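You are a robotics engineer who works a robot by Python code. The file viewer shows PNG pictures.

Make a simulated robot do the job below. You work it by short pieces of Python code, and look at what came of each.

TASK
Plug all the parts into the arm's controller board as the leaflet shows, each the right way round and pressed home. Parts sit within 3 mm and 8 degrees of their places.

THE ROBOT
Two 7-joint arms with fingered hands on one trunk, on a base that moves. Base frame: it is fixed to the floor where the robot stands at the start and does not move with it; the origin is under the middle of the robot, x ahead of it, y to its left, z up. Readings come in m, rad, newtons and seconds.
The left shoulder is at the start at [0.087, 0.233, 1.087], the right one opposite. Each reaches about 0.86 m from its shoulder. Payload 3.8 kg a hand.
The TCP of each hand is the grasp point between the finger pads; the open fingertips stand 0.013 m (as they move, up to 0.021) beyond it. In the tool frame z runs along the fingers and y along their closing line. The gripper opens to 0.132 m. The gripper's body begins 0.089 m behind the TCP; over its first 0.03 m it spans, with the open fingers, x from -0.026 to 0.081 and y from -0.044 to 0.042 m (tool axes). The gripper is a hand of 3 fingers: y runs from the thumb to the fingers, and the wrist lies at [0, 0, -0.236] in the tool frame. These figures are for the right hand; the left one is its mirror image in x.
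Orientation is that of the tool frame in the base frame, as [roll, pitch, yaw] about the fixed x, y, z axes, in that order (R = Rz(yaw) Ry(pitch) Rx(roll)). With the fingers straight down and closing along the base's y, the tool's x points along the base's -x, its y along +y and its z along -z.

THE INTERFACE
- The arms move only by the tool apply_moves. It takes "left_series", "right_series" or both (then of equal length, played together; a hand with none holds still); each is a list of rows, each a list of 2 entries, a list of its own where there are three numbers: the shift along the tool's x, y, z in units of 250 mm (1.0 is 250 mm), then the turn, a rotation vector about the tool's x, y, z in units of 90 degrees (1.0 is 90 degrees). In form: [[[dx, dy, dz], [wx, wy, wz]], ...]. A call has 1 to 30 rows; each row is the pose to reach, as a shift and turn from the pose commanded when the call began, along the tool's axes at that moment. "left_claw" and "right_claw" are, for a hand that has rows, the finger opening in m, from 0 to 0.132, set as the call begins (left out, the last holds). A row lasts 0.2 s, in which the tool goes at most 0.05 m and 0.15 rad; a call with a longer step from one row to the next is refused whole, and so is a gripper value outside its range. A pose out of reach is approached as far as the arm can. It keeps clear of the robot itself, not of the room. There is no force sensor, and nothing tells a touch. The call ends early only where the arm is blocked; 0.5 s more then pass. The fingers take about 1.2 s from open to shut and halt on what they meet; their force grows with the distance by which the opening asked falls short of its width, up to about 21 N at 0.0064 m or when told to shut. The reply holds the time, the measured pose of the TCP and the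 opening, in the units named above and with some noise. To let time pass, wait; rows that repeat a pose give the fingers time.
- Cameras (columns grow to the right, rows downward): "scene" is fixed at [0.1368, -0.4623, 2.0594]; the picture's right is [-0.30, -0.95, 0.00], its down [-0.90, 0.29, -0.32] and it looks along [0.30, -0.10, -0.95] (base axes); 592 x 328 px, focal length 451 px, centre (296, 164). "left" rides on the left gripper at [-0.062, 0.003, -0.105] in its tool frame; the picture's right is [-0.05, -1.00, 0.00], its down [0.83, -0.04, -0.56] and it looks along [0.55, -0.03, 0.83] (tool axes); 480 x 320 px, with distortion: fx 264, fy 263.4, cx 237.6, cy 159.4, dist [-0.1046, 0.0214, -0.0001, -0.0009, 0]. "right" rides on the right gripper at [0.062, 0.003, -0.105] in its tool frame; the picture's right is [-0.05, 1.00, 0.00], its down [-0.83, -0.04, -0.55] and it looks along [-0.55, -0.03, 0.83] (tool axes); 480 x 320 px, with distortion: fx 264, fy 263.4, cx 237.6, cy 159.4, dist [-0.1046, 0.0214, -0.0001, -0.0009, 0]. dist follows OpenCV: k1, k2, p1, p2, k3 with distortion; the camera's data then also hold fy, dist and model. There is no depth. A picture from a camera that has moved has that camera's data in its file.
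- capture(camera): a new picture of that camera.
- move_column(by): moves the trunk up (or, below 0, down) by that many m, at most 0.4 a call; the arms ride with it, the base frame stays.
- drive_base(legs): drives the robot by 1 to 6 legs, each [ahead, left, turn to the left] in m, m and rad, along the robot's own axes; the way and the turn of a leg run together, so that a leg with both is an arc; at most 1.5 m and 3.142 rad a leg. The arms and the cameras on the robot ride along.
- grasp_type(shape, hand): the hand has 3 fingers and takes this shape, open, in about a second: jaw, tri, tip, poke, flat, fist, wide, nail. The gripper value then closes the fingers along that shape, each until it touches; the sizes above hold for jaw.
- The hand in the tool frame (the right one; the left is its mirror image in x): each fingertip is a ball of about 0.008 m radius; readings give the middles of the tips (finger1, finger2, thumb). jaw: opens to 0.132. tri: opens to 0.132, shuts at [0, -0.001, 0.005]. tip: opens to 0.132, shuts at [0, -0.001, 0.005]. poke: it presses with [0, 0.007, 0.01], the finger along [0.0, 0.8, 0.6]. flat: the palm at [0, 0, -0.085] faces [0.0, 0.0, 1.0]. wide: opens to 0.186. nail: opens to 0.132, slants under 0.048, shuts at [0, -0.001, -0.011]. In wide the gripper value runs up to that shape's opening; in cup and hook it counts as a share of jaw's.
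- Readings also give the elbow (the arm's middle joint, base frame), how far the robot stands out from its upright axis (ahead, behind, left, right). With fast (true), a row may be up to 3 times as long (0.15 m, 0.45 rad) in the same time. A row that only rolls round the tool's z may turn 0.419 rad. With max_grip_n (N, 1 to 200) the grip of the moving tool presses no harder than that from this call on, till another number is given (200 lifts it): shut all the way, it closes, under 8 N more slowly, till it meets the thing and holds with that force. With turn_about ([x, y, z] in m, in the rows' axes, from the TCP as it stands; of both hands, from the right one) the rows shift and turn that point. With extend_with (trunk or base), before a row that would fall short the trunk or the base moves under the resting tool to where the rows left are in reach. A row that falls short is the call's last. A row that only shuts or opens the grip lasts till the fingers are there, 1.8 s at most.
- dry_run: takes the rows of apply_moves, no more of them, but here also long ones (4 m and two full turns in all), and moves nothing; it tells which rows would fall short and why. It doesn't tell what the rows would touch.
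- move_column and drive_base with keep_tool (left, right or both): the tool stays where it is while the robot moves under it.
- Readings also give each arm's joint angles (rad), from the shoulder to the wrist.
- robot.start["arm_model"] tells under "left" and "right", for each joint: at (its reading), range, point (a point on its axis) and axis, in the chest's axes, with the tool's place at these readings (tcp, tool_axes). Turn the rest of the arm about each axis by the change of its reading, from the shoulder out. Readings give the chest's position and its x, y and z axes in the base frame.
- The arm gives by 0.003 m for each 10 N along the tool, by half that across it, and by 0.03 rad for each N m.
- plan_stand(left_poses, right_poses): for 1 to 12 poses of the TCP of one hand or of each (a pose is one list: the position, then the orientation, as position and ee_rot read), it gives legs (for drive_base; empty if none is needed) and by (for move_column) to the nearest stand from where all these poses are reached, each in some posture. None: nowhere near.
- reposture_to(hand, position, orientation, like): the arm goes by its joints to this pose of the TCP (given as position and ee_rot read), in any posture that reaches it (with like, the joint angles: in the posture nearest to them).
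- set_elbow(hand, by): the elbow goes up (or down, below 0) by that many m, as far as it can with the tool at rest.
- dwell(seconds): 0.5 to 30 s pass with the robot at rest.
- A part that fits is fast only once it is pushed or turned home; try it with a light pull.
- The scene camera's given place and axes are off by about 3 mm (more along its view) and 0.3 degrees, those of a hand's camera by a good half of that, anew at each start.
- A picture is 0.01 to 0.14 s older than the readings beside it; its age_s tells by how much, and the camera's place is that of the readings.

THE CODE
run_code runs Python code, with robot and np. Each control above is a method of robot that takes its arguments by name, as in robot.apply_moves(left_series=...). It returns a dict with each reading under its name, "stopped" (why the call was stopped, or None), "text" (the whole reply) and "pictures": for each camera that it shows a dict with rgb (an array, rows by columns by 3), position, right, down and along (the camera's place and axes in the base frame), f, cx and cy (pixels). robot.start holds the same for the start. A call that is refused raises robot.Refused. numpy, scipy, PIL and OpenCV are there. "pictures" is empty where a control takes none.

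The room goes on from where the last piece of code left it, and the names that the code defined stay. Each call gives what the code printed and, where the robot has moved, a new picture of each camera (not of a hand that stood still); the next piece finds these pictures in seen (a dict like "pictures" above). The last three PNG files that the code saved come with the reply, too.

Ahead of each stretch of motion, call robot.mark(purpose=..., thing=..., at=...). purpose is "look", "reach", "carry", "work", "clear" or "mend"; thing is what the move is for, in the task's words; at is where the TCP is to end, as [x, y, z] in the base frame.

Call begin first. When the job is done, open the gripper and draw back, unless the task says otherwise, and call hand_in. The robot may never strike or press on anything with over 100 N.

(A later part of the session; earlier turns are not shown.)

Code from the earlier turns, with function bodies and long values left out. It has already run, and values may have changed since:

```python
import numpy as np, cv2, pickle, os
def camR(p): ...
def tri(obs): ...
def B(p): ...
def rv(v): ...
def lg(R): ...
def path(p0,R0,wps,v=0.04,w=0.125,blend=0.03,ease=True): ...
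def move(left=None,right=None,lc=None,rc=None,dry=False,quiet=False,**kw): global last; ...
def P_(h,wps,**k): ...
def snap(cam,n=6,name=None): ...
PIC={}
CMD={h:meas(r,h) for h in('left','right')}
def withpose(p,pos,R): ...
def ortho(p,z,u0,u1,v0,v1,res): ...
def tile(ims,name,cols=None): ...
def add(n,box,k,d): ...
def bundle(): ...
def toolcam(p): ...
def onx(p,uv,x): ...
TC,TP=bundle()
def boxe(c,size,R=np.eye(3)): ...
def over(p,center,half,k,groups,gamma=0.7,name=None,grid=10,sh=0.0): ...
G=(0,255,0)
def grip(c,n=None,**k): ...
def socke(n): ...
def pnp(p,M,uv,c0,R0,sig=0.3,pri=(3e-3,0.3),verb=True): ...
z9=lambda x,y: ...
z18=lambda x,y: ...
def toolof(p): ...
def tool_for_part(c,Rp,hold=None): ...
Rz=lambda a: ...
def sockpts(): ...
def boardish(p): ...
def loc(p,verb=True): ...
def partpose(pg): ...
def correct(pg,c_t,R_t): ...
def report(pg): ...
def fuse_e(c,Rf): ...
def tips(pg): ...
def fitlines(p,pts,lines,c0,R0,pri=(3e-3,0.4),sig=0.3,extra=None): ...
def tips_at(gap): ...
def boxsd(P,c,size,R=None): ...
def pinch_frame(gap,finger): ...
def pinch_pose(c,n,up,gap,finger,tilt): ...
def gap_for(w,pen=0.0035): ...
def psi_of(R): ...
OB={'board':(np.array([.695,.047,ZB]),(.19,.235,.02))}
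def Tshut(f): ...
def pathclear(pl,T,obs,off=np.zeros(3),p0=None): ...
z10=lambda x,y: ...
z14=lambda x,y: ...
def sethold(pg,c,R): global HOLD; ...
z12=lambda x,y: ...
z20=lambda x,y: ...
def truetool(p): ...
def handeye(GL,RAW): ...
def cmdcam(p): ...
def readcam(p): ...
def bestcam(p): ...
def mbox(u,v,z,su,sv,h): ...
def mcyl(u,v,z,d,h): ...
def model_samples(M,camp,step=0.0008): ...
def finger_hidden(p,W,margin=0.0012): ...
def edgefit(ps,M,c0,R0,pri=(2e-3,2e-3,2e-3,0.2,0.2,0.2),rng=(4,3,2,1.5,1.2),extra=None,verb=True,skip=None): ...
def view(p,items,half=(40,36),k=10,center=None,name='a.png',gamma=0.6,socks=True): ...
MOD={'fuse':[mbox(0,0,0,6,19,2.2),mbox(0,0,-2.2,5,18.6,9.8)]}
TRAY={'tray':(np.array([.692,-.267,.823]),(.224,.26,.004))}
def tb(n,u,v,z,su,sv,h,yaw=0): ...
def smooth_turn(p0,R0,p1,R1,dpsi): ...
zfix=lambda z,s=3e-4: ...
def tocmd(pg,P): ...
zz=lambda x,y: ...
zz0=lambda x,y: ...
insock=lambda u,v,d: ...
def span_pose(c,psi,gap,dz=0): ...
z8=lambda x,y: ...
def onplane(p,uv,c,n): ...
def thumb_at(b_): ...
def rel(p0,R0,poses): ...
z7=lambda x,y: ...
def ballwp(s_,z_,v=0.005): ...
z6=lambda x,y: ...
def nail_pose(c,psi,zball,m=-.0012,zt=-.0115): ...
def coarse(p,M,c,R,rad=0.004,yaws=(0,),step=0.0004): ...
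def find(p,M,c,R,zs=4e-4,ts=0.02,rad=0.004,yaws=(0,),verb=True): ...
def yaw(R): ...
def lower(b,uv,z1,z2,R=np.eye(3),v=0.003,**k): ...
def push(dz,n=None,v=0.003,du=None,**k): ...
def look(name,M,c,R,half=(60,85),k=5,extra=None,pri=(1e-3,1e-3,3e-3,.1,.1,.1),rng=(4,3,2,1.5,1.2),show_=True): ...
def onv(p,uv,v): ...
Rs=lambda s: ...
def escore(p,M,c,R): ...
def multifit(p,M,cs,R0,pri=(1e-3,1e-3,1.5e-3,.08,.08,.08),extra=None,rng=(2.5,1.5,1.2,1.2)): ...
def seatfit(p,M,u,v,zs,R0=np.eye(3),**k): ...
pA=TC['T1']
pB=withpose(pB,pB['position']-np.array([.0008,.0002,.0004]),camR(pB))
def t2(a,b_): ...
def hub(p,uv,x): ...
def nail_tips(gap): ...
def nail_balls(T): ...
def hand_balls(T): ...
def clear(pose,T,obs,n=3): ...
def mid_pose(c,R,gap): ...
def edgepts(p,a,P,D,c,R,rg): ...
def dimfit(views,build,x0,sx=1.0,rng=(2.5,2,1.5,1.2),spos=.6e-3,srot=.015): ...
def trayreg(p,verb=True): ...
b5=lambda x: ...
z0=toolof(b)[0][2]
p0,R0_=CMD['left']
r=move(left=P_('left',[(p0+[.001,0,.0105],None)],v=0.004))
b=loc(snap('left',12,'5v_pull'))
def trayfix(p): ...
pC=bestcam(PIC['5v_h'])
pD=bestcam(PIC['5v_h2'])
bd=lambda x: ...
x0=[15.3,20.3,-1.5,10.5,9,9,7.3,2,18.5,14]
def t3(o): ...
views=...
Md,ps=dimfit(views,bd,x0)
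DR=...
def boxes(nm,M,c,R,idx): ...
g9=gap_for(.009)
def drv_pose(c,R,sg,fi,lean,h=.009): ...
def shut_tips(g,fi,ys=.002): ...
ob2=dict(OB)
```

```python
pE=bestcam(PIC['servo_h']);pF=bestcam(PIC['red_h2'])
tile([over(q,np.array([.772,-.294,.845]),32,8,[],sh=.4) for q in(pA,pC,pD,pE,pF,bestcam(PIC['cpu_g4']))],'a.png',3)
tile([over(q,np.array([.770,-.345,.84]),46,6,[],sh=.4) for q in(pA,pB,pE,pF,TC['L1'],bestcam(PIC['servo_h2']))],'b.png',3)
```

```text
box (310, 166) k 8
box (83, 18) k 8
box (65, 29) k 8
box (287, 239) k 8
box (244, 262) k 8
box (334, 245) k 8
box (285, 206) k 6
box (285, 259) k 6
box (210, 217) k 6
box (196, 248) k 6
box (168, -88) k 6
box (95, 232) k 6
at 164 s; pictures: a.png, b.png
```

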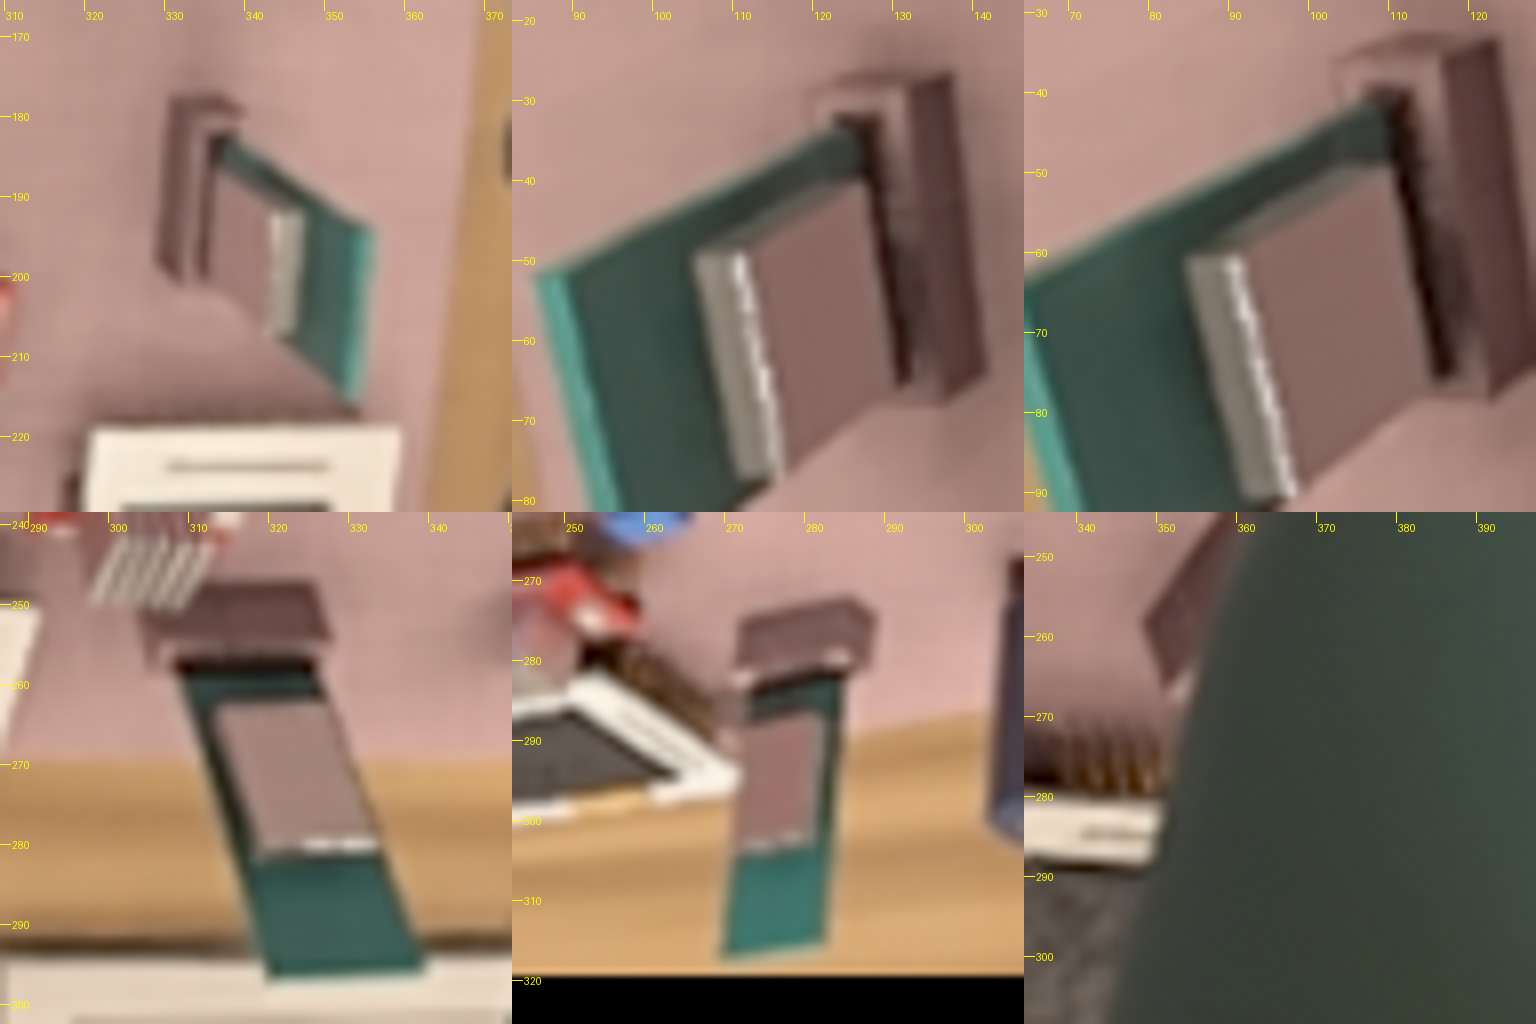

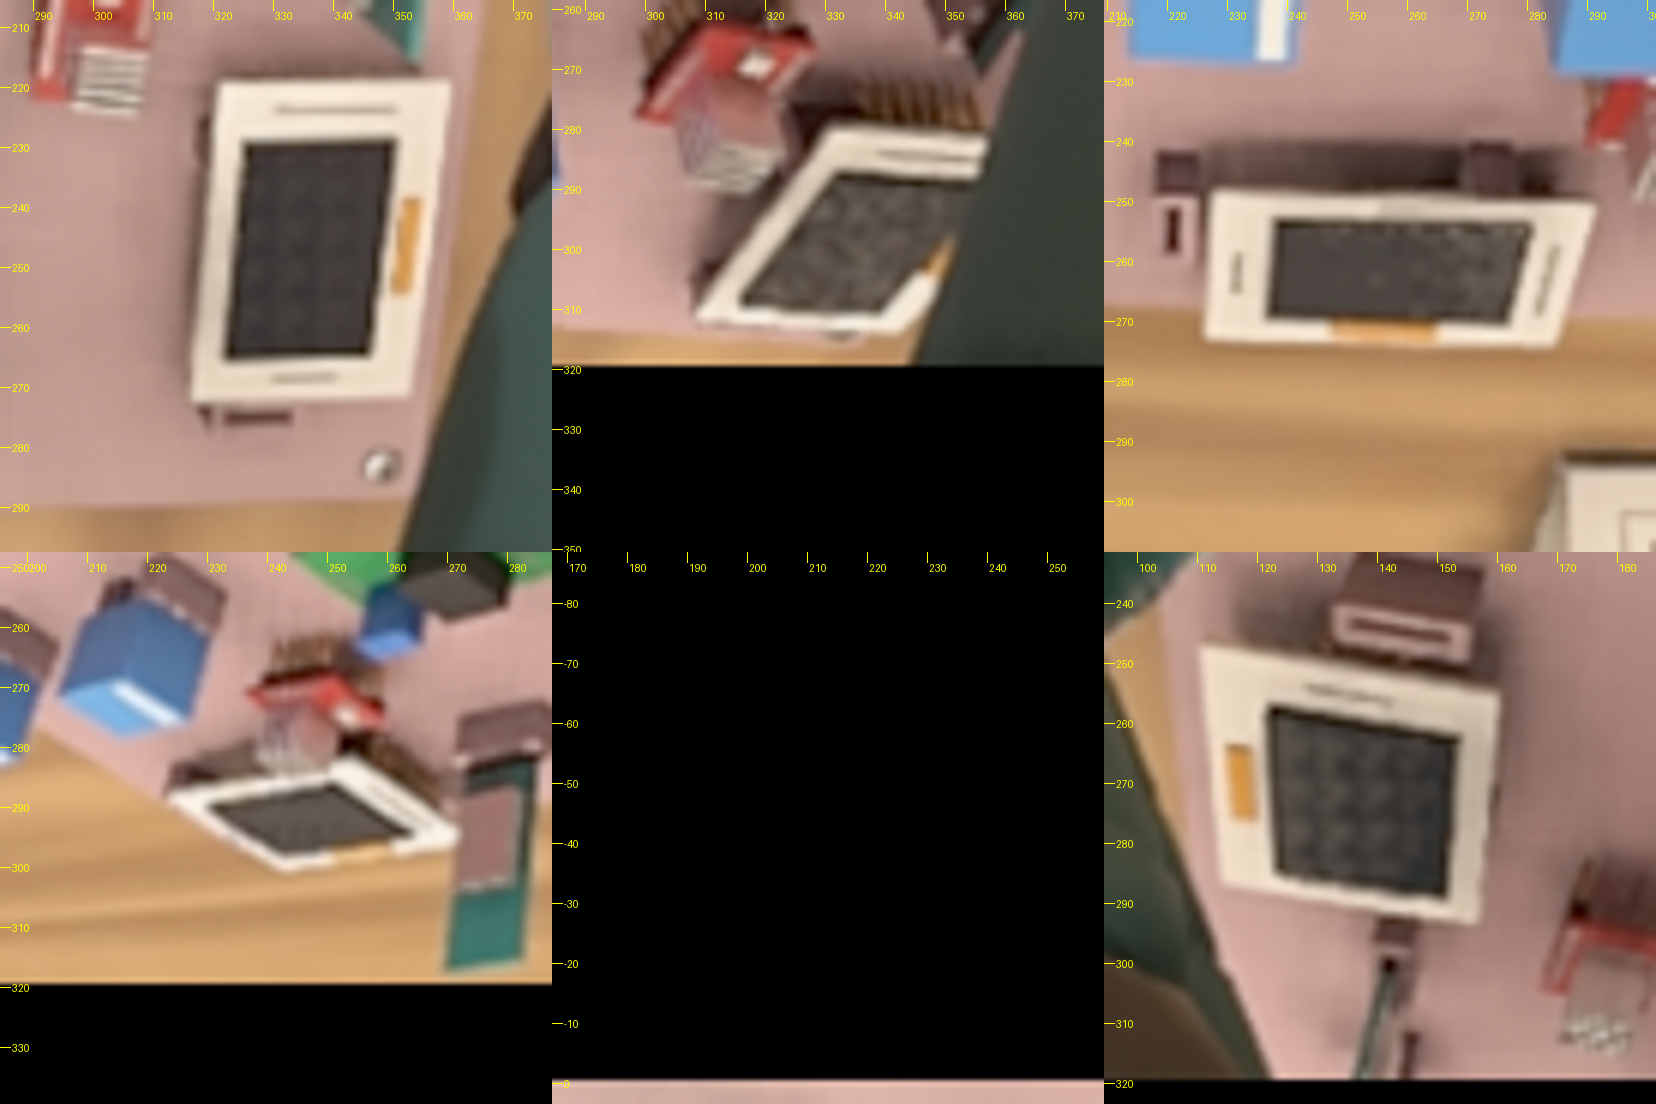

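```python
print('oled',t3([(pA,(320.3,219)),(pE,(291.5,250.5)),(pB,(330.5,279.8))]),t3([(pA,(316,272.3)),(pE,(227.5,248.3)),(pB,(308.3,311.6))]),t3([(pA,(352.6,271)),(pE,(226.3,273.2)),(pB,(342,313.6))]),t3([(pA,(359.3,218.8)),(pE,(284.8,274))]))
print('screen',t3([(pA,(325,229.2)),(pE,(281,253.5)),(pB,(331.8,287))]),t3([(pA,(321.5,265.5)),(pE,(237.5,252.8)),(pB,(315.5,309))]),t3([(pA,(346,264.7)),(pE,(236.6,269.7))]),t3([(pA,(350.5,228.7)),(pE,(277,270.3))]))
print('radio',t3([(pA,(356.3,194)),(pE,(339.8,296))]),t3([(pA,(354.8,216)),(pE,(320,297)),(pC,(85.3,51.8))]))
print('can',t3([(pA,(343.8,192)),(pE,(334,280))]),t3([(pA,(343,208)),(pE,(318.3,280.5)),(pC,(111.5,49))]))
tile([over(q,np.array(x),h,k,[],sh=.4) for q,x,h,k in((pA,[.772,-.2093,.845],24,10),(pA,[.772,-.2513,.845],24,10),(pB,[.772,-.2093,.845],40,6),(pA,[.712,-.3225,.84],24,10),(pE,[.712,-.3225,.84],30,8),(pB,[.712,-.3225,.84],30,8))],'a.png',3)
```

```text
oled (array([ 759.4, -317.2,  833.8]), np.float64(0.7)) (array([ 760.1, -369.5,  833.5]), np.float64(0.2)) (array([ 794. , -369.3,  833.9]), np.float64(0.7)) (array([ 794.1, -317.2,  833.8]), np.float64(0.0))
screen (array([ 763.7, -325.8,  834.5]), np.float64(0.5)) (array([ 763.8, -361.4,  834.9]), np.float64(0.4)) (array([ 786.3, -360.8,  835.7]), np.float64(0.2)) (array([ 786.5, -325.6,  835.2]), np.float64(0.1))
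radio (array([ 772.8, -282.8,  866.4]), np.float64(0.3)) (array([ 772.7, -298.6,  867.5]), np.float64(1.0))
can (array([ 768.5, -285.3,  855.2]), np.float64(0.0)) (array([ 768.6, -297.6,  855.7]), np.float64(1.5))
box (326, 64) k 10
box (322, 121) k 10
box (397, 145) k 6
box (241, 205) k 10
box (267, 184) k 8
box (241, 256) k 8
at 164 s; pictures: a.png
```

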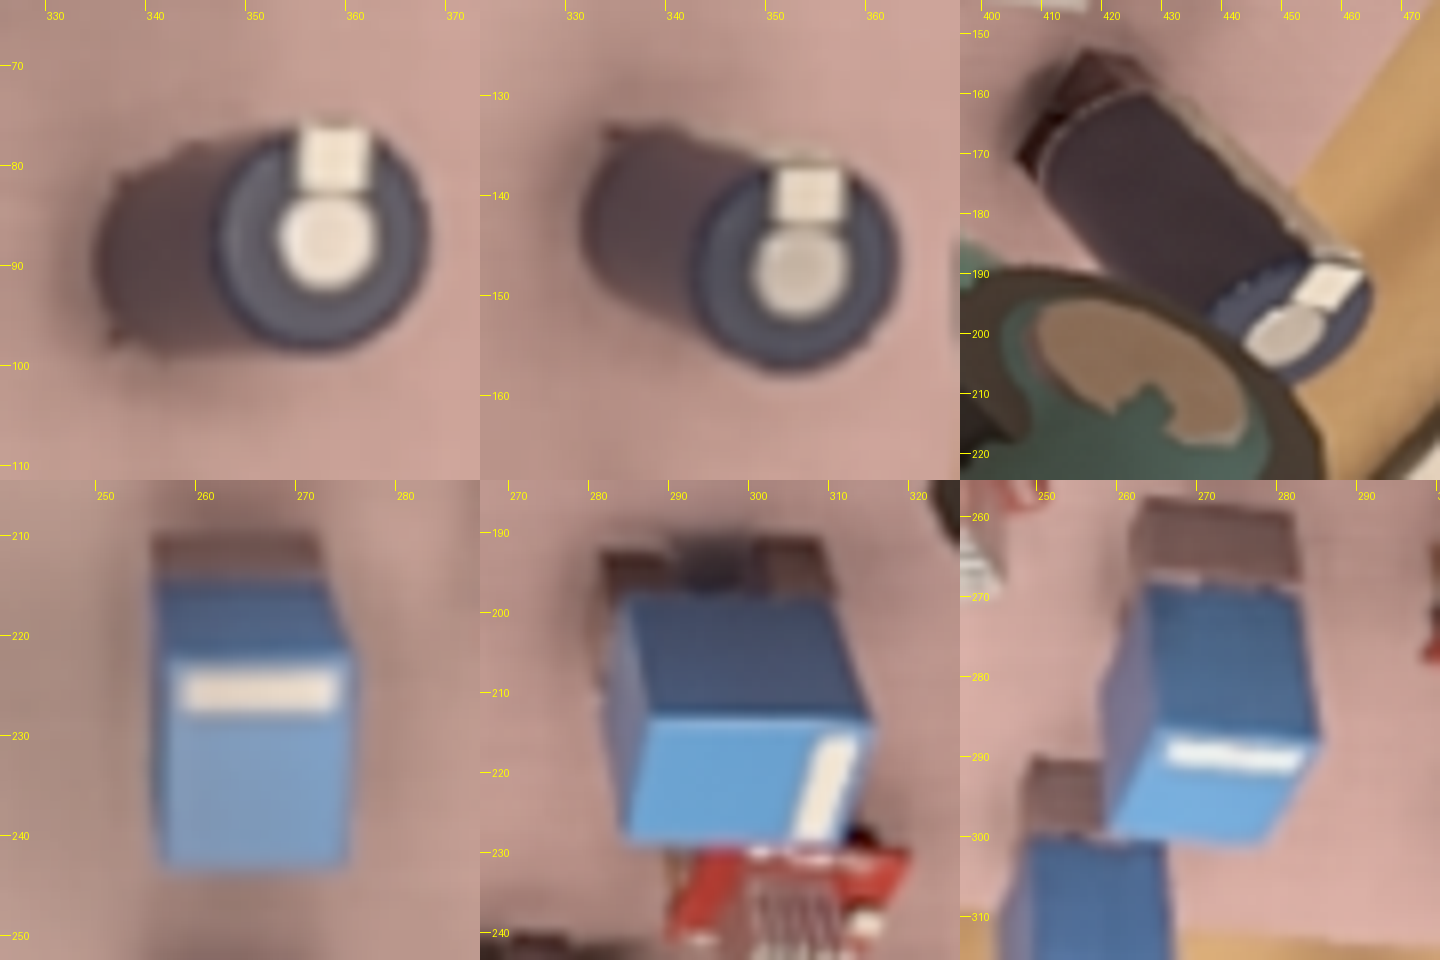

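```python
print('cap',t3([(pA,(358.2,87.7)),(pB,(450.5,200.4))]),'relay',t3([(pA,(256.8,222)),(pE,(315.3,213.3)),(pB,(265,286))]),t3([(pA,(274.8,243.5)),(pE,(284.5,228.5)),(pB,(278.5,301.3))]))
bc=lambda x:[mcyl(0,0,0,x[0],x[1]),mcyl(0,0,.3,x[2],.3),mbox(0,5.7,.3,5,4.6,.3)]
Mc,ps=dimfit([(pA,np.array([.7722,-.2093,.8567]),np.eye(3)),(pA,np.array([.7722,-.2513,.8567]),np.eye(3)),(pA,np.array([.7722,-.1673,.8567]),np.eye(3)),(pB,np.array([.7722,-.2093,.8567]),np.eye(3))],bc,[15.8,25,7],spos=1.5e-3,srot=.05)
ims=[view(q,[(Mc,*ps[i],G)],half=(36,36),k=6,socks=False,name=None) for i,q in((0,pA),(3,pB))]
bk=lambda x:[mbox(0,0,0,x[0],x[1],x[2]),mbox(0,x[3],.2,13,3.8,.2)]
Mk,ps=dimfit([(q,np.array([.712,-.3225,.847]),np.eye(3)) for q in(pA,pE,pB)]+[(q,np.array([.712,-.3705,.847]),np.eye(3)) for q in(pA,pE)],bk,[15.5,19,15.3,6.8],spos=1.5e-3,srot=.03)
ims+=[view(q,[(Mk,*ps[i],G)],half=(36,36),k=6,socks=False,name=None) for i,q in((1,pE),(2,pB))]
br=lambda x:[mbox(0,0,0,1.6,x[0],x[1]),mbox(-2.2,0,-x[2],2.8,x[3],x[4])]
Mq,ps=dimfit([(q,np.array([.772,-.291,.867]),np.eye(3)) for q in(pA,pE,pC,pD)],br,[16,35,11.6,12,17],spos=1.5e-3,srot=.05)
ims+=[view(q,[(Mq,*ps[i],G)],half=(36,36),k=6,socks=False,name=None,center=np.array([.772,-.291,.85])) for i,q in((1,pE),(2,pC))]
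tile(ims,'a.png',3)
```

```text
cap (array([ 772.3, -209.5,  856.2]), np.float64(0.5)) relay (array([ 704.3, -313.4,  846.1]), np.float64(0.5)) (array([ 719.3, -331.8,  846.7]), np.float64(0.3))
dims [15.24, 24.11, 6.78]
   [ 772.22 -209.24  856.67] [0.1 0.6 0. ]
   [ 772.14 -251.31  856.61] [ 0.3  0.2 -0.1]
   [ 772.21 -167.06  856.71] [-0.3  0.3 -0. ]
   [ 771.79 -209.03  856.22] [ 0.4  0.1 -0.2]
box (319, 51) k 6
box (409, 158) k 6
dims [15.02, 18.46, 15.27, 6.86]
   [ 712.07 -322.5   847.08] [-0.   0.2  0. ]
   [ 711.93 -322.51  846.82] [-0.2 -0.3  0.2]
   [ 711.61 -322.57  846.73] [0.1 0.1 0.1]
   [ 712.04 -370.63  847.18] [-0.1 -0.1 -0.1]
   [ 711.8  -370.4   846.78] [ 0.1  0.  -0.1]
box (262, 181) k 6
box (235, 253) k 6
dims [15.6, 35.95, 11.91, 11.8, 15.94]
   [ 772.43 -290.97  867.21] [-0.7  1.2 -0.1]
   [ 771.93 -291.08  866.62] [-0.9 -1.2  0.2]
   [ 771.99 -290.73  867.1 ] [-2.   0.2  0.3]
   [ 771.95 -290.99  867.08] [-2.2 -0.   0.2]
box (288, 240) k 6
box (75, 24) k 6
at 164 s; pictures: a.png
```

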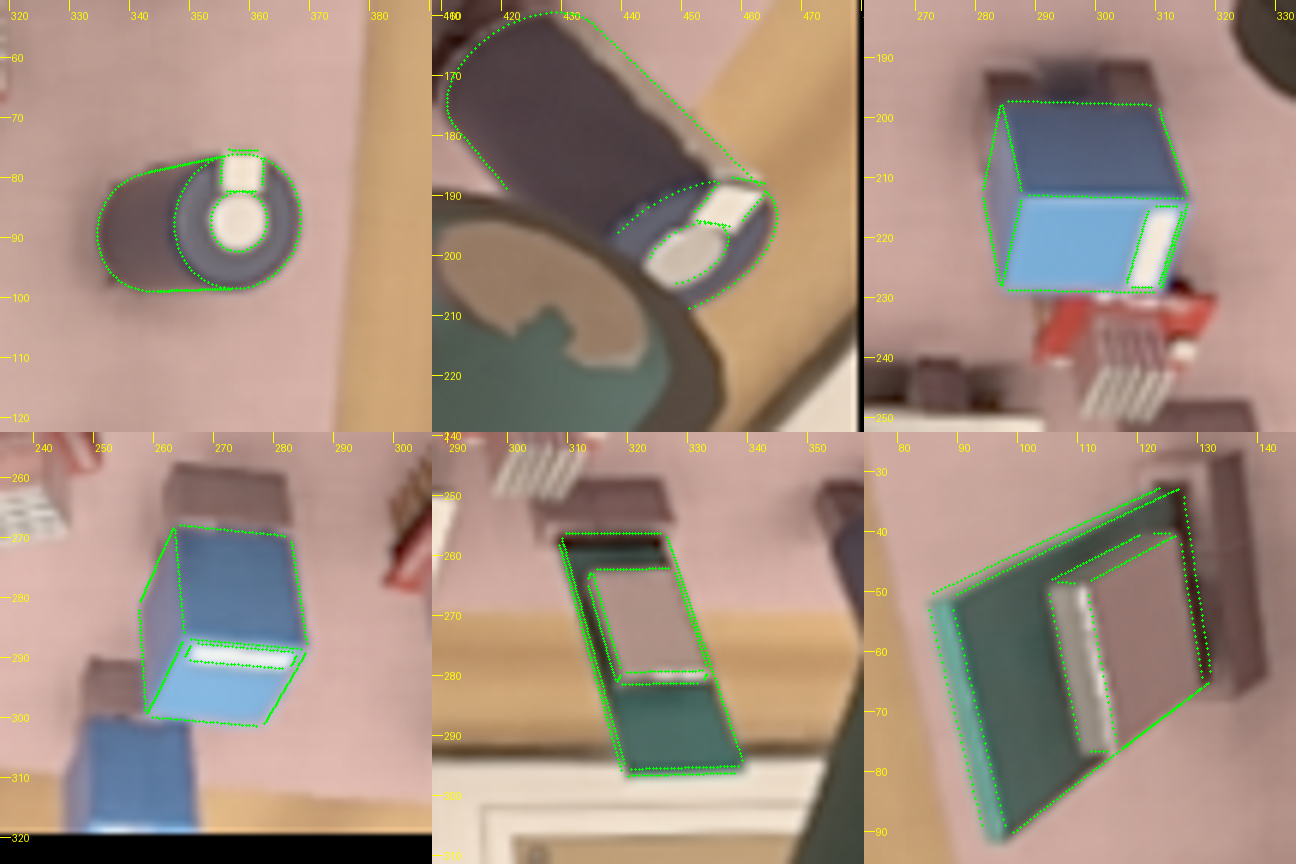

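```python
MOD['cap']=bc([15.6,24.6,6.8]);MOD['relay']=bk([15.3,18.8,15.3,6.85]);MOD['radio']=br([15.8,36,11.9,11.9,16])
MOD['oled']=[mbox(0,0,0,34.3,52.2,1.6),mbox(-1.8,0,1.4,22.7,35.4,1.4)]
for k,v in(('C1',-.1672),('C2',-.2093),('C3',-.2513)):TRAY[k]=(np.array([.7722,v,.8567]),np.array([.016,.016,.033]))
TRAY.pop('radio');TRAY.update(boxes('radio',MOD['radio'],np.array([.772,-.291,.8671]),np.eye(3),(0,1)));TRAY['hradio']=(np.array([.772,-.291,.8313]),np.array([.0055,.0183,.0083]))
TRAY['oled']=(np.array([.7769,-.3433,.8337]),np.array([.0345,.0525,.011]));TRAY['oledS']=(np.array([.7751,-.3433,.8351]),np.array([.0227,.0354,.002]))
TRAY['h5a']=(np.array([.712,-.2423,.8313]),np.array([.0185,.0055,.0083]));TRAY['h5b']=(np.array([.712,-.2721,.8313]),np.array([.0125,.0055,.0083]))
def gen_pose(cp,Rp,sg,fi,lean,pit,yw,g):
    Q=Rp@Rz(yw)@rv([0,np.radians(pit),0]);return pinch_pose(cp,sg*Q[:,0],Q[:,2],g,fi,lean)
for k in DR:
    c_,R_=DR[k];oth={q:v for q,v in TRAY.items() if not q.startswith(k)};own={k+'0':TRAY[k+'0']};res=[]
    for sg in(1,-1):
      for fi in(0,1):
        best=[]
        for lean in(-15,-8,0,8,15,22,30):
          for pit in(-6,0,6):
            for yw in(-6,0,6):
              P=gen_pose(c_+R_@[0,-.0018,.009],R_,sg,fi,lean,pit,yw,g9)
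              a=clear(P,tips_at(.0275),oth,1)[0];b_=clear(P,shut_tips(g9,fi),oth,1)[0];o=clear(P,shut_tips(g9,fi),own,1)[0]
              if o[0]>-.3:best.append((min(a[0],b_[0])-.03*(abs(lean)+2*abs(pit)+2*abs(yw)),lean,pit,yw,psi_of(P[1]),a,b_,o[0]))
        best.sort(key=lambda x:-x[0]);print(k,sg,fi,[x[1:] for x in best[:2]])
```

```text
dA 1 0 [(30, 6, -6, 27.1, (0.7, 'hpl', 'th'), (3.6, 'C2', 'f1'), 0.1), (30, 0, 0, 34.0, (-0.3, 'hpl', 'th'), (2.9, 'hpl', 'th'), 1.2)]
dA 1 1 [(8, 0, 0, -28.4, (-0.4, 'C2', 'f1'), (2.2, 'hpl', 'th'), 0.7), (22, 6, 0, -25.4, (0.7, 'hpl', 'th'), (0.3, 'C1', 'f2'), -0.2)]
dA -1 0 [(-15, 0, -6, -147.3, (1.1, 'C1', 'th'), (2.5, 'tray', 'f2'), 0.6), (-8, -6, -6, -146.7, (0.8, 'hpl', 'f1'), (4.2, 'hpl', 'f1'), 0.1)]
dA -1 1 [(0, 6, 6, 156.7, (1.5, 'C2', 'th'), (2.6, 'C1', 'th'), 0.1), (0, -6, 0, 151.0, (0.9, 'hpl', 'f2'), (4.3, 'hpl', 'f2'), 0.0)]
dB 1 0 [(22, 0, 0, 63.1, (6.5, 'tray', 'th'), (7.8, 'tray', 'th'), 0.8), (22, 6, 0, 62.4, (7.6, 'tray', 'f1'), (6.8, 'tray', 'f1'), -0.2)]
dB 1 1 [(30, 0, -6, -3.0, (6.1, 'tray', 'th'), (7.7, 'tray', 'th'), 1.1), (30, 0, 0, 3.0, (4.7, 'K1', 'f1'), (7.7, 'tray', 'th'), 1.2)]
dB -1 0 [(30, -6, -6, -125.9, (7.8, 'tray', 'th'), (3.7, 'K1', 'f2'), 0.1), (30, 0, -6, -125.0, (6.1, 'tray', 'th'), (3.0, 'K1', 'f2'), 1.2)]
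dB -1 1 [(22, 0, 0, -179.1, (6.5, 'tray', 'th'), (7.8, 'tray', 'th'), 0.8), (22, -6, 0, -178.4, (7.6, 'hd3f', 'f1'), (6.8, 'tray', 'f2'), -0.2)]
dC 1 0 [(8, 6, -6, 20.1, (-3.3, 'K1', 'th'), (0.9, 'K1', 'th'), 0.1), (0, 6, -6, 21.0, (-3.6, 'radio0', 'f2'), (0.1, 'radio0', 'f1'), 0.1)]
dC 1 1 [(0, 0, 0, -41.0, (1.2, 'K1', 'th'), (1.9, 'K1', 'th'), 0.7), (0, 0, -6, -47.0, (1.5, 'oled', 'f2'), (2.5, 'K1', 'f1'), 0.3)]
dC -1 0 [(0, 6, 0, -152.7, (-3.1, 'K1', 'f1'), (-1.8, 'radio0', 'th'), 0.1), (8, 6, -6, -159.0, (-2.6, 'K1', 'f1'), (-2.4, 'radio0', 'th'), 0.1)]
dC -1 1 [(0, 0, 0, 139.0, (0.6, 'oled', 'th'), (2.0, 'K1', 'f2'), 0.7), (8, 0, 0, 139.6, (0.4, 'oled', 'th'), (1.6, 'K1', 'f2'), 0.7)]
at 164 s; pictures: none, as the robot has not moved
```

```python
c_,R_=DR['dA'];oth={q:v for q,v in TRAY.items() if not q.startswith('dA')}
for lean in(8,10,12,14):
  for yw in(0,3):
    P=gen_pose(c_+R_@[0,-.0018,.0088],R_,1,1,lean,0,yw,g9);print(lean,yw,clear(P,tips_at(.0265),oth,3),clear(P,shut_tips(g9,1),oth,2))
P=gen_pose(c_+R_@[0,-.0018,.0088],R_,1,1,12,0,0,g9)
p0,R0_=CMD['left']
robot.mark(purpose='clear',thing='green 5V module',at=B(p0+[0,0,.016]))
r=move(left=[(p0-[0,0,.002],R0_)]*2+path(p0-[0,0,.002],R0_,[(p0+[0,-.002,.016],None)],v=0.012),lc=0.018,max_grip_n=21)
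b=loc(snap('left',12,'5v_out'));c,R=seatfit(b,MOD['5V'],.6712,-.0279,(.853,.854,.855))
hv=(P[0]+[0,0,.015],P[1])
robot.mark(purpose='reach',thing='first red driver',at=B(hv[0]))
pl=P_('left',[(np.array([.690,-.09,.898]),None),(hv[0]+[-.003,.006,.022],hv[1]),(hv[0],hv[1],.015)],v=0.04)
print(pathclear(pl,tips_at(.0265),{**{k+'b':v for k,v in OB.items()},**TRAY}))
```

```text
8 0 [(-0.3, 'C2', 'f1'), (0.1, 'hpl', 'th'), (6.8, 'C1', 'f2')] [(2.1, 'hpl', 'th'), (3.0, 'C2', 'f2')]
8 3 [(-1.2, 'C2', 'f1'), (0.1, 'hpl', 'th'), (5.4, 'C1', 'f2')] [(2.3, 'hpl', 'th'), (3.9, 'C2', 'f2')]
10 0 [(0.1, 'hpl', 'th'), (0.3, 'C2', 'f1'), (6.3, 'C1', 'f2')] [(2.2, 'hpl', 'th'), (3.6, 'C2', 'f2')]
10 3 [(-0.4, 'C2', 'f1'), (0.0, 'hpl', 'th'), (4.9, 'C1', 'f2')] [(2.4, 'hpl', 'th'), (3.8, 'C1', 'f2')]
12 0 [(0.1, 'hpl', 'th'), (1.1, 'C2', 'f1'), (5.7, 'C1', 'f2')] [(2.3, 'hpl', 'th'), (4.3, 'C2', 'f2')]
12 3 [(0.0, 'hpl', 'th'), (0.4, 'C2', 'f1'), (4.4, 'C1', 'f2')] [(2.5, 'hpl', 'th'), (3.3, 'C1', 'f2')]
14 0 [(0.1, 'hpl', 'th'), (1.8, 'C2', 'f1'), (5.2, 'C1', 'f2')] [(2.4, 'hpl', 'th'), (3.8, 'C1', 'f2')]
14 3 [(0.1, 'hpl', 'th'), (1.2, 'C2', 'f1'), (3.8, 'C1', 'f2')] [(2.6, 'hpl', 'th'), (2.7, 'C1', 'f2')]
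t 165.7 stopped None chest [0.1858, -0.3904, 1.0744]
left T [ 0.6721 -0.0278  0.886 ] err mm [0.5 1.1 0.1] rot err deg [-0.06  0.01  0.2 ] open 0.0179 q [2.098, 1.682, -1.59, 2.171, -1.386, 1.354, -2.215]
cell 0 0 cost 0.135 next 0.136 | tool-cmd mm [ 0.82 -0.38 -0.73] deg [-0.    0.08  0.35]
best 1.084 [670.96 -28.02 853.19] [0.3 1.  0.2] | others [(1.084, np.float64(853.3)), (1.083, np.float64(853.5))]
((7.9, 'dA1', 'th'), (7.9, 'dA1', 'th'))
at 166 s; pictures: scene, left
```

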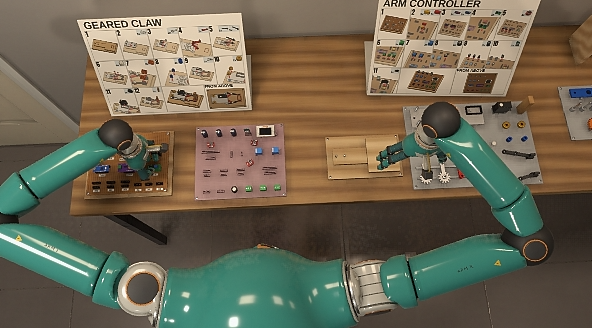

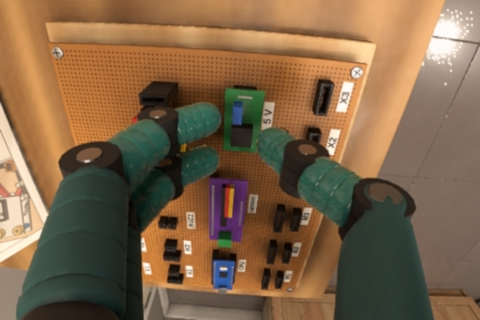

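```python
print([ (j['range'],j['at']) for j in robot.start['arm_model']['left']['joints']] if 'joints' in robot.start['arm_model']['left'] else robot.start['arm_model']['left'])
for v,lean in((.1318,12),(.0918,12),(.0519,12),(.0918,0),(.0519,0)):
    Pm=gen_pose(np.array([.63145,v-.0018,.8541+.0088-.008]),np.eye(3),1,1,lean,0,0,g9)
    print(v,lean,psi_of(Pm[1]));move(left=P_('left',[(Pm[0]+[0,0,.03],Pm[1]),Pm],v=0.04),dry=True)
```

```text
{'at': [2.25566, 0.59481, -1.04964, 1.54933, -1.30236, 1.88112, -0.03962], 'range': [[-1.15192, 2.96706], [-0.40143, 2.56563], [-2.56563, 2.56563], [0.03491, 2.51327], [-2.86234, 2.86234], [-2.00713, 2.00713], [-3.00197, 3.00197]], 'point': [[0.02, 0.1739, 0.0], [0.0358, 0.2331, 0.0318], [0.1075, 0.2426, 0.096], [0.2712, 0.2367, 0.2541], [0.2833, 0.1496, 0.3011], [0.2623, -0.043, 0.3597], [0.2871, -0.043, 0.3106]], 'axis': [[0.0, -0.9553, -0.2955], [-0.6326, -0.2289, 0.7399], [-0.7411, -0.0987, -0.6641], [0.6606, -0.2837, -0.6951], [0.1038, 0.9515, -0.2897], [0.8921, 0.0397, 0.4501], [-0.4504, 0.0001, 0.8928]], 'slides': [False, False, False, False, False, False, False], 'tcp': [0.3687, -0.043, 0.1487], 'tool_axes': [[-0.8928, -0.0001, -0.4504], [0.0, 1.0, -0.0001], [0.4504, -0.0001, -0.8928]]}
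0.1318 12 -32.9
7 rows; left hand would fall short: row 4, 5, 6, 7 (row 4: joint 7 at its end (1 is at the shoulder); short by 0.009 m and 0.035 rad; another posture of the arm reaches the last pose; with extend_with the robot looks for a place from which the rows are in reach)
left fingertips at the last pose, as now bent (base frame): [[0.641, -0.064, 0.86], [0.66, -0.049, 0.857], [0.628, -0.032, 0.854]]
0.0918 12 -32.9
7 rows; left hand would fall short: row 5, 6, 7 (row 5: joint 7 at its end (1 is at the shoulder); short by 0.023 m and 0.122 rad; another posture of the arm reaches the last pose; with extend_with the robot looks for a place from which the rows are in reach)
left fingertips at the last pose, as now bent (base frame): [[0.63, -0.103, 0.86], [0.649, -0.088, 0.857], [0.618, -0.07, 0.854]]
0.0519 12 -32.9
7 rows; left hand would fall short: row 6, 7 (row 6: joint 6, 7 at its end (1 is at the shoulder); short by 0.009 m and 0.035 rad; another posture of the arm reaches the last pose; with extend_with the robot looks for a place from which the rows are in reach)
left fingertips at the last pose, as now bent (base frame): [[0.62, -0.141, 0.86], [0.639, -0.126, 0.857], [0.607, -0.109, 0.854]]
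0.0918 0 -34.0
7 rows; left hand would fall short: row 5, 6, 7 (row 5: joint 7 at its end (1 is at the shoulder); short by 0.005 m and 0.017 rad; another posture of the arm reaches the last pose; with extend_with the robot looks for a place from which the rows are in reach)
left fingertips at the last pose, as now bent (base frame): [[0.63, -0.103, 0.855], [0.649, -0.088, 0.856], [0.618, -0.07, 0.855]]
0.0519 0 -34.0
7 rows; every row is in reach
left fingertips at the last pose, as now bent (base frame): [[0.62, -0.142, 0.855], [0.639, -0.127, 0.856], [0.607, -0.109, 0.854]]
at 166 s; pictures: scene
```

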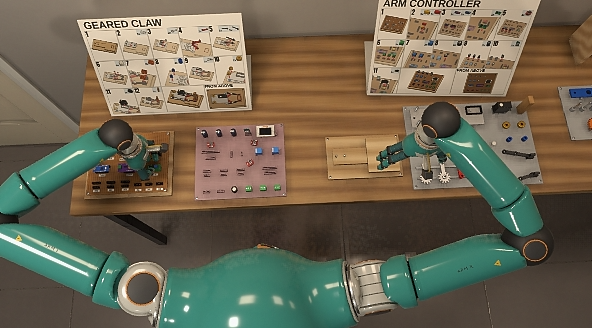

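```python
def shut_tips(g,fi,ys=.004):
    T=tips_at(g);T[1-fi,1]=ys;return T
def search(k,sg,fi,sock,obB,h=.0088,n=5,leans=(-6,-3,0,3,6,10,15,22),pits=(-4,0,4),yws=(-6,-3,0,3,6),go=.0265):
    c_,R_=DR[k];oth={q:v for q,v in TRAY.items() if not q.startswith(k)};own={k+'0':TRAY[k+'0']};best=[]
    soft=lambda L:min(x[0]+(1.2 if x[1][0]=='h' else 0) for x in L)
    for lean in leans:
      for pit in pits:
        for yw in yws:
          P=gen_pose(c_+R_@[0,-.0018,h],R_,sg,fi,lean,pit,yw,g9);Pm=gen_pose(np.array([.63145,sock-.0018,.8541+h-.001]),np.eye(3),sg,fi,lean,pit,yw,g9)
          a=clear(P,tips_at(go),oth,2);b_=clear(P,shut_tips(g9,fi),oth,2);o=clear(P,shut_tips(g9,fi),own,1)[0];m=clear(Pm,shut_tips(g9,fi),obB,1)[0]
          if o[0]>-.3:best.append((round(min(soft(a),soft(b_),m[0]+1.5,3)-.02*(abs(lean)+3*abs(pit)+3*abs(yw)),2),lean,pit,yw,psi_of(P[1]),a,b_[0],o,m))
    best.sort(key=lambda x:-x[0])
    for x in best[:n]:print(k,x)
search('dA',-1,1,.1318,OB);search('dC',-1,1,.0918,ob2 and {k:v for k,v in ob2.items() if k!='m20'},n=3);search('dB',-1,1,.0519,OB,n=3)
```

```text
dA (1.96, -6, 4, 3, 153.9, [(1.8, 'hpl', 'f2'), (2.9, 'C2', 'th')], (2.5, 'C1', 'th'), (-0.2, 'dA0', 'f1'), (1.3, 'M11', 'f2'))
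dA (1.84, 0, 0, 6, 157.0, [(1.0, 'hpl', 'f2'), (2.5, 'C2', 'th')], (4.2, 'C1', 'th'), (1.0, 'dA0', 'f2'), (0.7, 'M11', 'f2'))
dA (1.76, -3, 0, 3, 153.9, [(0.9, 'hpl', 'f2'), (2.6, 'C2', 'th')], (4.4, 'C1', 'th'), (0.8, 'dA0', 'f1'), (0.5, 'M11', 'f2'))
dA (1.68, -3, 0, 6, 156.9, [(1.1, 'hpl', 'f2'), (3.6, 'C2', 'th')], (3.4, 'C1', 'th'), (1.0, 'dA0', 'f2'), (0.6, 'M11', 'f2'))
dA (1.64, -3, 4, 6, 156.8, [(1.8, 'hpl', 'f2'), (2.9, 'C1', 'th')], (2.3, 'C1', 'th'), (0.3, 'dA0', 'th'), (1.4, 'M11', 'f2'))
dC (1.0, 0, 0, 0, 139.0, [(1.0, 'oled', 'th'), (1.3, 'K1', 'f2')], (2.0, 'K1', 'f2'), (0.7, 'dC0', 'f2'), (0.7, 'M21', 'f2'))
dC (0.84, 3, 0, 0, 139.2, [(0.9, 'oled', 'th'), (1.3, 'K1', 'f2')], (1.8, 'K1', 'f2'), (0.7, 'dC0', 'f2'), (0.9, 'M21', 'f2'))
dC (0.7, 6, 0, -3, 136.4, [(1.0, 'oled', 'th'), (1.9, 'K1', 'f2')], (2.2, 'K1', 'f2'), (0.5, 'dC0', 'f2'), (1.1, 'M21', 'f2'))
dB (2.7, 10, 0, 0, 178.8, [(3.6, 'hd3f', 'f1'), (7.5, 'tray', 'th')], (8.0, 'tray', 'f2'), (0.7, 'dB0', 'f2'), (1.4, 'M31', 'f2'))
dB (2.7, 15, 0, 0, 179.6, [(5.4, 'hd3f', 'f1'), (7.0, 'tray', 'th')], (7.8, 'tray', 'th'), (0.7, 'dB0', 'f2'), (1.7, 'M30', 'th'))
dB (2.56, 22, 0, 0, -179.1, [(6.5, 'tray', 'th'), (7.4, 'K1', 'th')], (7.6, 'tray', 'th'), (0.8, 'dB0', 'f2'), (1.5, 'M30', 'th'))
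at 166 s; pictures: none, as the robot has not moved
```

```python
c_,R_=DR['dA'];GP=(-1,1,0,0,3)
P=gen_pose(c_+R_@[0,-.0018,.0088],R_,*GP,g9);hv=(P[0]+[0,0,.016],P[1]);p0,R0_=CMD['left']
def turner(R0_,R1,dps):
    rest=lg((Rz(dps)@R0_).T@R1);return lambda s:Rz(dps*s)@R0_@rv(rest*s)
Rs=turner(R0_,P[1],psi_of(P[1])-psi_of(R0_))
robot.mark(purpose='reach',thing='first red driver',at=B(hv[0]))
pl=P_('left',[(np.array([.685,-.07,.897]),Rs(.3)),(np.array([.712,-.13,.897]),Rs(.65)),(hv[0]+[-.002,.003,.022],Rs(1)),(hv[0],Rs(1),.015)],v=0.04,w=.14)
print(len(pl),pathclear(pl,tips_at(.0265),{**{k+'b':v for k,v in OB.items()},**TRAY}))
r=move(left=pl,lc=0.010);print(r['left_fingertips'])
p=bestcam(snap('left',12,'dA_h'))
c,R=find(p,MOD['drv'],c_,R_,zs=1e-3,rad=.003,yaws=(-2,0,2));T=tips(p);print('rails',trayreg(p)[0]*1e3)
view(p,[(MOD['drv'],c,R,G)],half=(50,50),k=8,socks=False)
```

```text
22 ((8.3, 'C1', 'th'), (8.3, 'C1', 'th'))
t 170.5 stopped None chest [0.187, -0.3909, 1.0715]
left T [ 0.7452 -0.1783  0.8631] err mm [0.7 1.8 0.6] rot err deg [0.3  0.01 0.28] open 0.0098 q [2.231, 1.094, -1.733, 1.77, -1.25, 1.316, 0.613]
[[-0.012, 0.0131, 0.0047], [0.0118, 0.0133, 0.0047], [-0.0003, -0.0139, 0.0042]]
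fit [ 742.58 -184.79  833.64] rpy [-0.6 -0.2  5.4] | n 197 med 0.27 sd [0.18 0.33 0.68] [0.8 0.7 0.8]
tips [[739.1, -163.9, 856.8], [728.6, -185.3, 857.5], [758.4, -186.2, 856.3]]
fit [ 664.33 -207.3   830.7 ] rpy [ 0.   0.2 -0.2] | n 439 med 0.28 sd [0.16 0.11 0.24] [0.1 0.1 0.1]
rails [ 0.3302 -0.3044 -0.296 ]
box (187, 76) k 8
at 171 s; pictures: scene, left, a.png
```

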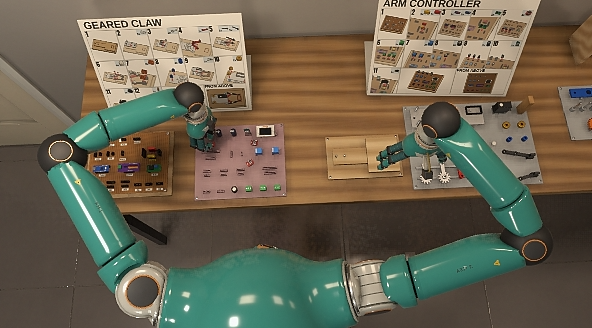

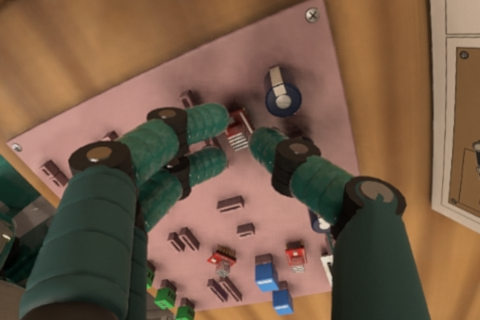

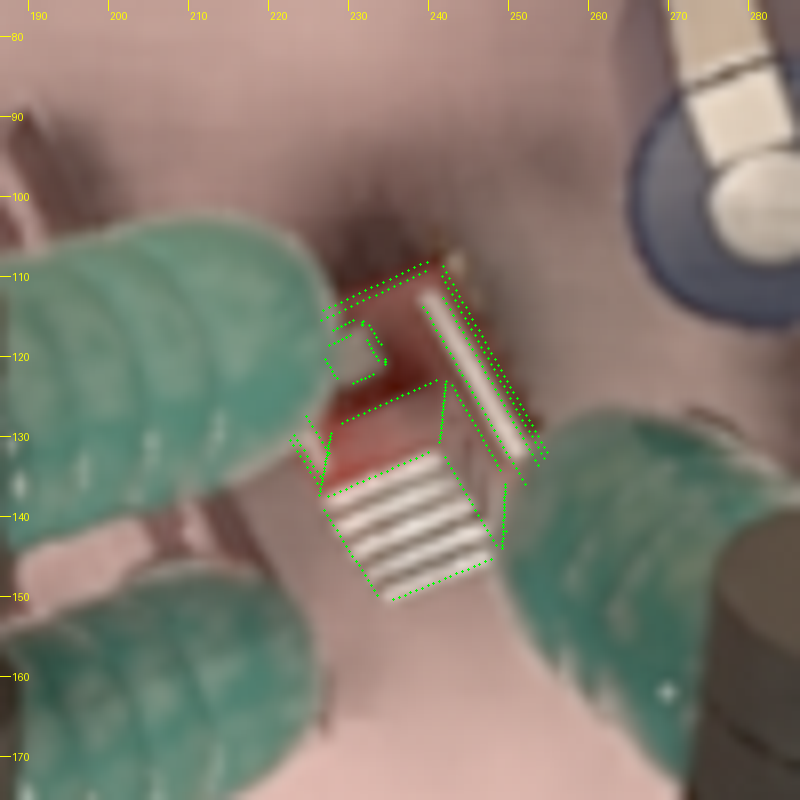

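```python
cD,RD=c.copy(),Rz(5.2)
P=gen_pose(cD+RD@[0,-.0018,.0086],RD,*GP,g9);tg=tocmd(p,P);print((tg[0]-CMD['left'][0])*1e3)
p0,R0_=CMD['left']
r=move(left=P_('left',[(tg[0]+[0,0,.009],tg[1]),tg],v=0.005));print(r['left_fingertips'])
p=bestcam(snap('left',12,'dA_h2'))
c,R=find(p,MOD['drv'],cD,RD,zs=6e-4,rad=.002);T=tips(p);print('rel',np.round((T-c)@R*1e3-[0,-1.8,0],1).tolist())
view(p,[(MOD['drv'],c,R,G)],half=(50,50),k=8,socks=False)
```

```text
[ -1.3732  -0.2708 -14.8533]
t 171.7 stopped None chest [0.1869, -0.3899, 1.0739]
left T [ 0.7445 -0.1797  0.8474] err mm [ 1.4  0.8 -0.2] rot err deg [-0.04  0.12  0.08] open 0.0098 q [2.201, 1.086, -1.754, 1.778, -1.269, 1.271, 0.614]
[[-0.012, 0.0131, 0.0047], [0.0118, 0.0133, 0.0047], [-0.0003, -0.0139, 0.0042]]
fit [ 741.34 -184.78  833.79] rpy [-0.6 -0.6  4.3] | n 203 med 0.25 sd [0.15 0.26 0.45] [0.8 0.6 0.8]
tips [[737.2, -164.1, 841.7], [726.7, -185.4, 842.7], [756.4, -186.4, 841.3]]
rel [[-2.5, 22.7, 8.2], [-14.6, 2.2, 9.0], [15.0, -1.0, 7.3]]
box (187, 89) k 8
at 172 s; pictures: scene, left, a.png
```

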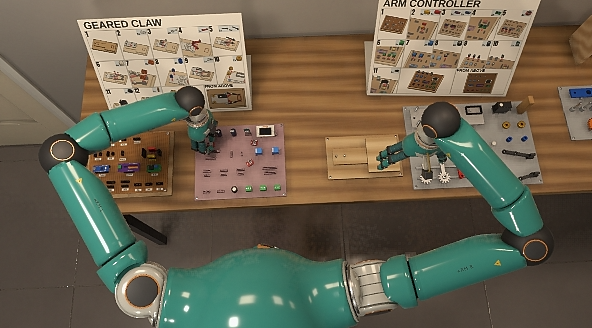

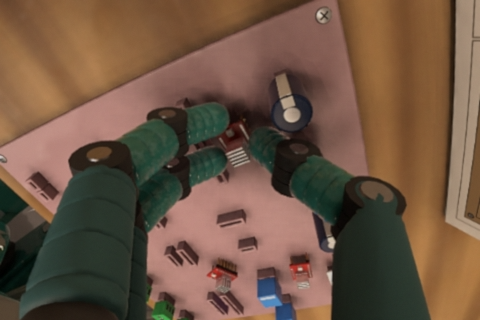

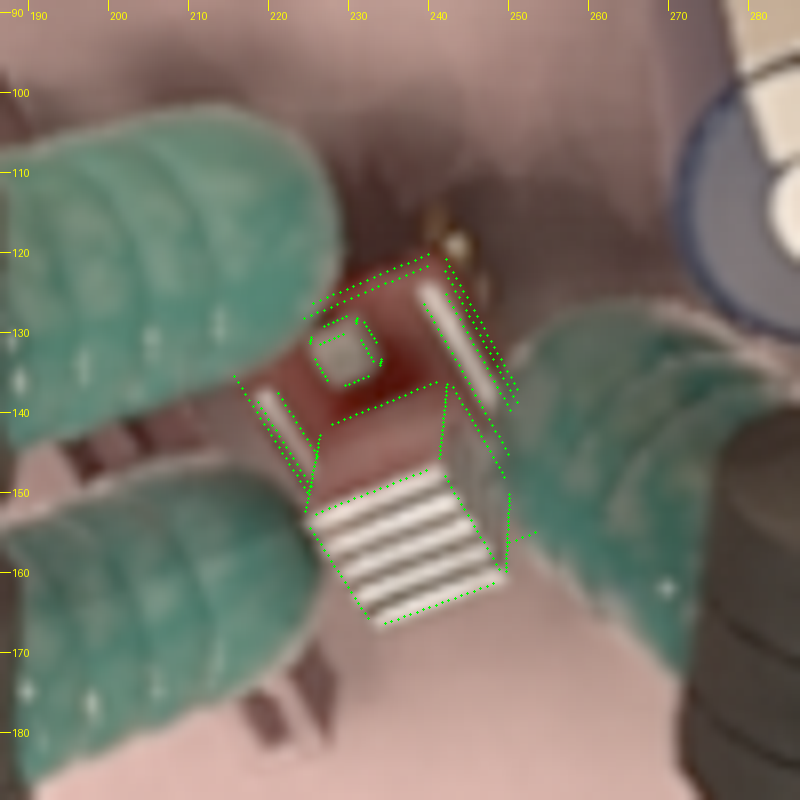

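```python
p0,R0_=CMD['left'];tg=(p0+[0,-.0006,0],R0_)
r=move(left=[tg]*5,lc=0.0,max_grip_n=7);print(r['left_fingertips'])
p=bestcam(snap('left',12,'dA_g'))
c,R=find(p,MOD['drv'],c,R,zs=8e-4,ts=.1,rad=.002,yaws=(-6,-3,0,3,6));T=tips(p);print('rel',np.round((T-c)@R*1e3-[0,-1.8,0],1).tolist())
view(p,[(MOD['drv'],c,R,G)],half=(50,50),k=8,socks=False)
```

```text
t 173.1 stopped None chest [0.1868, -0.3899, 1.0739]
left T [ 0.7446 -0.1796  0.8479] err mm [1.5 1.4 0.3] rot err deg [-0.01  0.05  0.08] open 0.0018 q [2.201, 1.086, -1.752, 1.778, -1.269, 1.271, 0.614]
[[-0.0118, 0.0049, 0.0042], [0.0127, 0.0105, 0.0052], [-0.0002, -0.0086, 0.0032]]
fit [ 740.21 -184.76  833.82] rpy [-2.6 -1.3  5.3] | n 50 med 0.10 sd [0.3  0.45 0.68] [1.2 2.1 2.4]
tips [[744.6, -168.0, 842.2], [728.8, -187.6, 842.4], [751.7, -184.3, 843.0]]
rel [[6.1, 17.7, 9.0], [-11.4, -0.4, 8.8], [11.7, 0.8, 8.9]]
box (185, 89) k 8
at 173 s; pictures: scene, left, a.png
```

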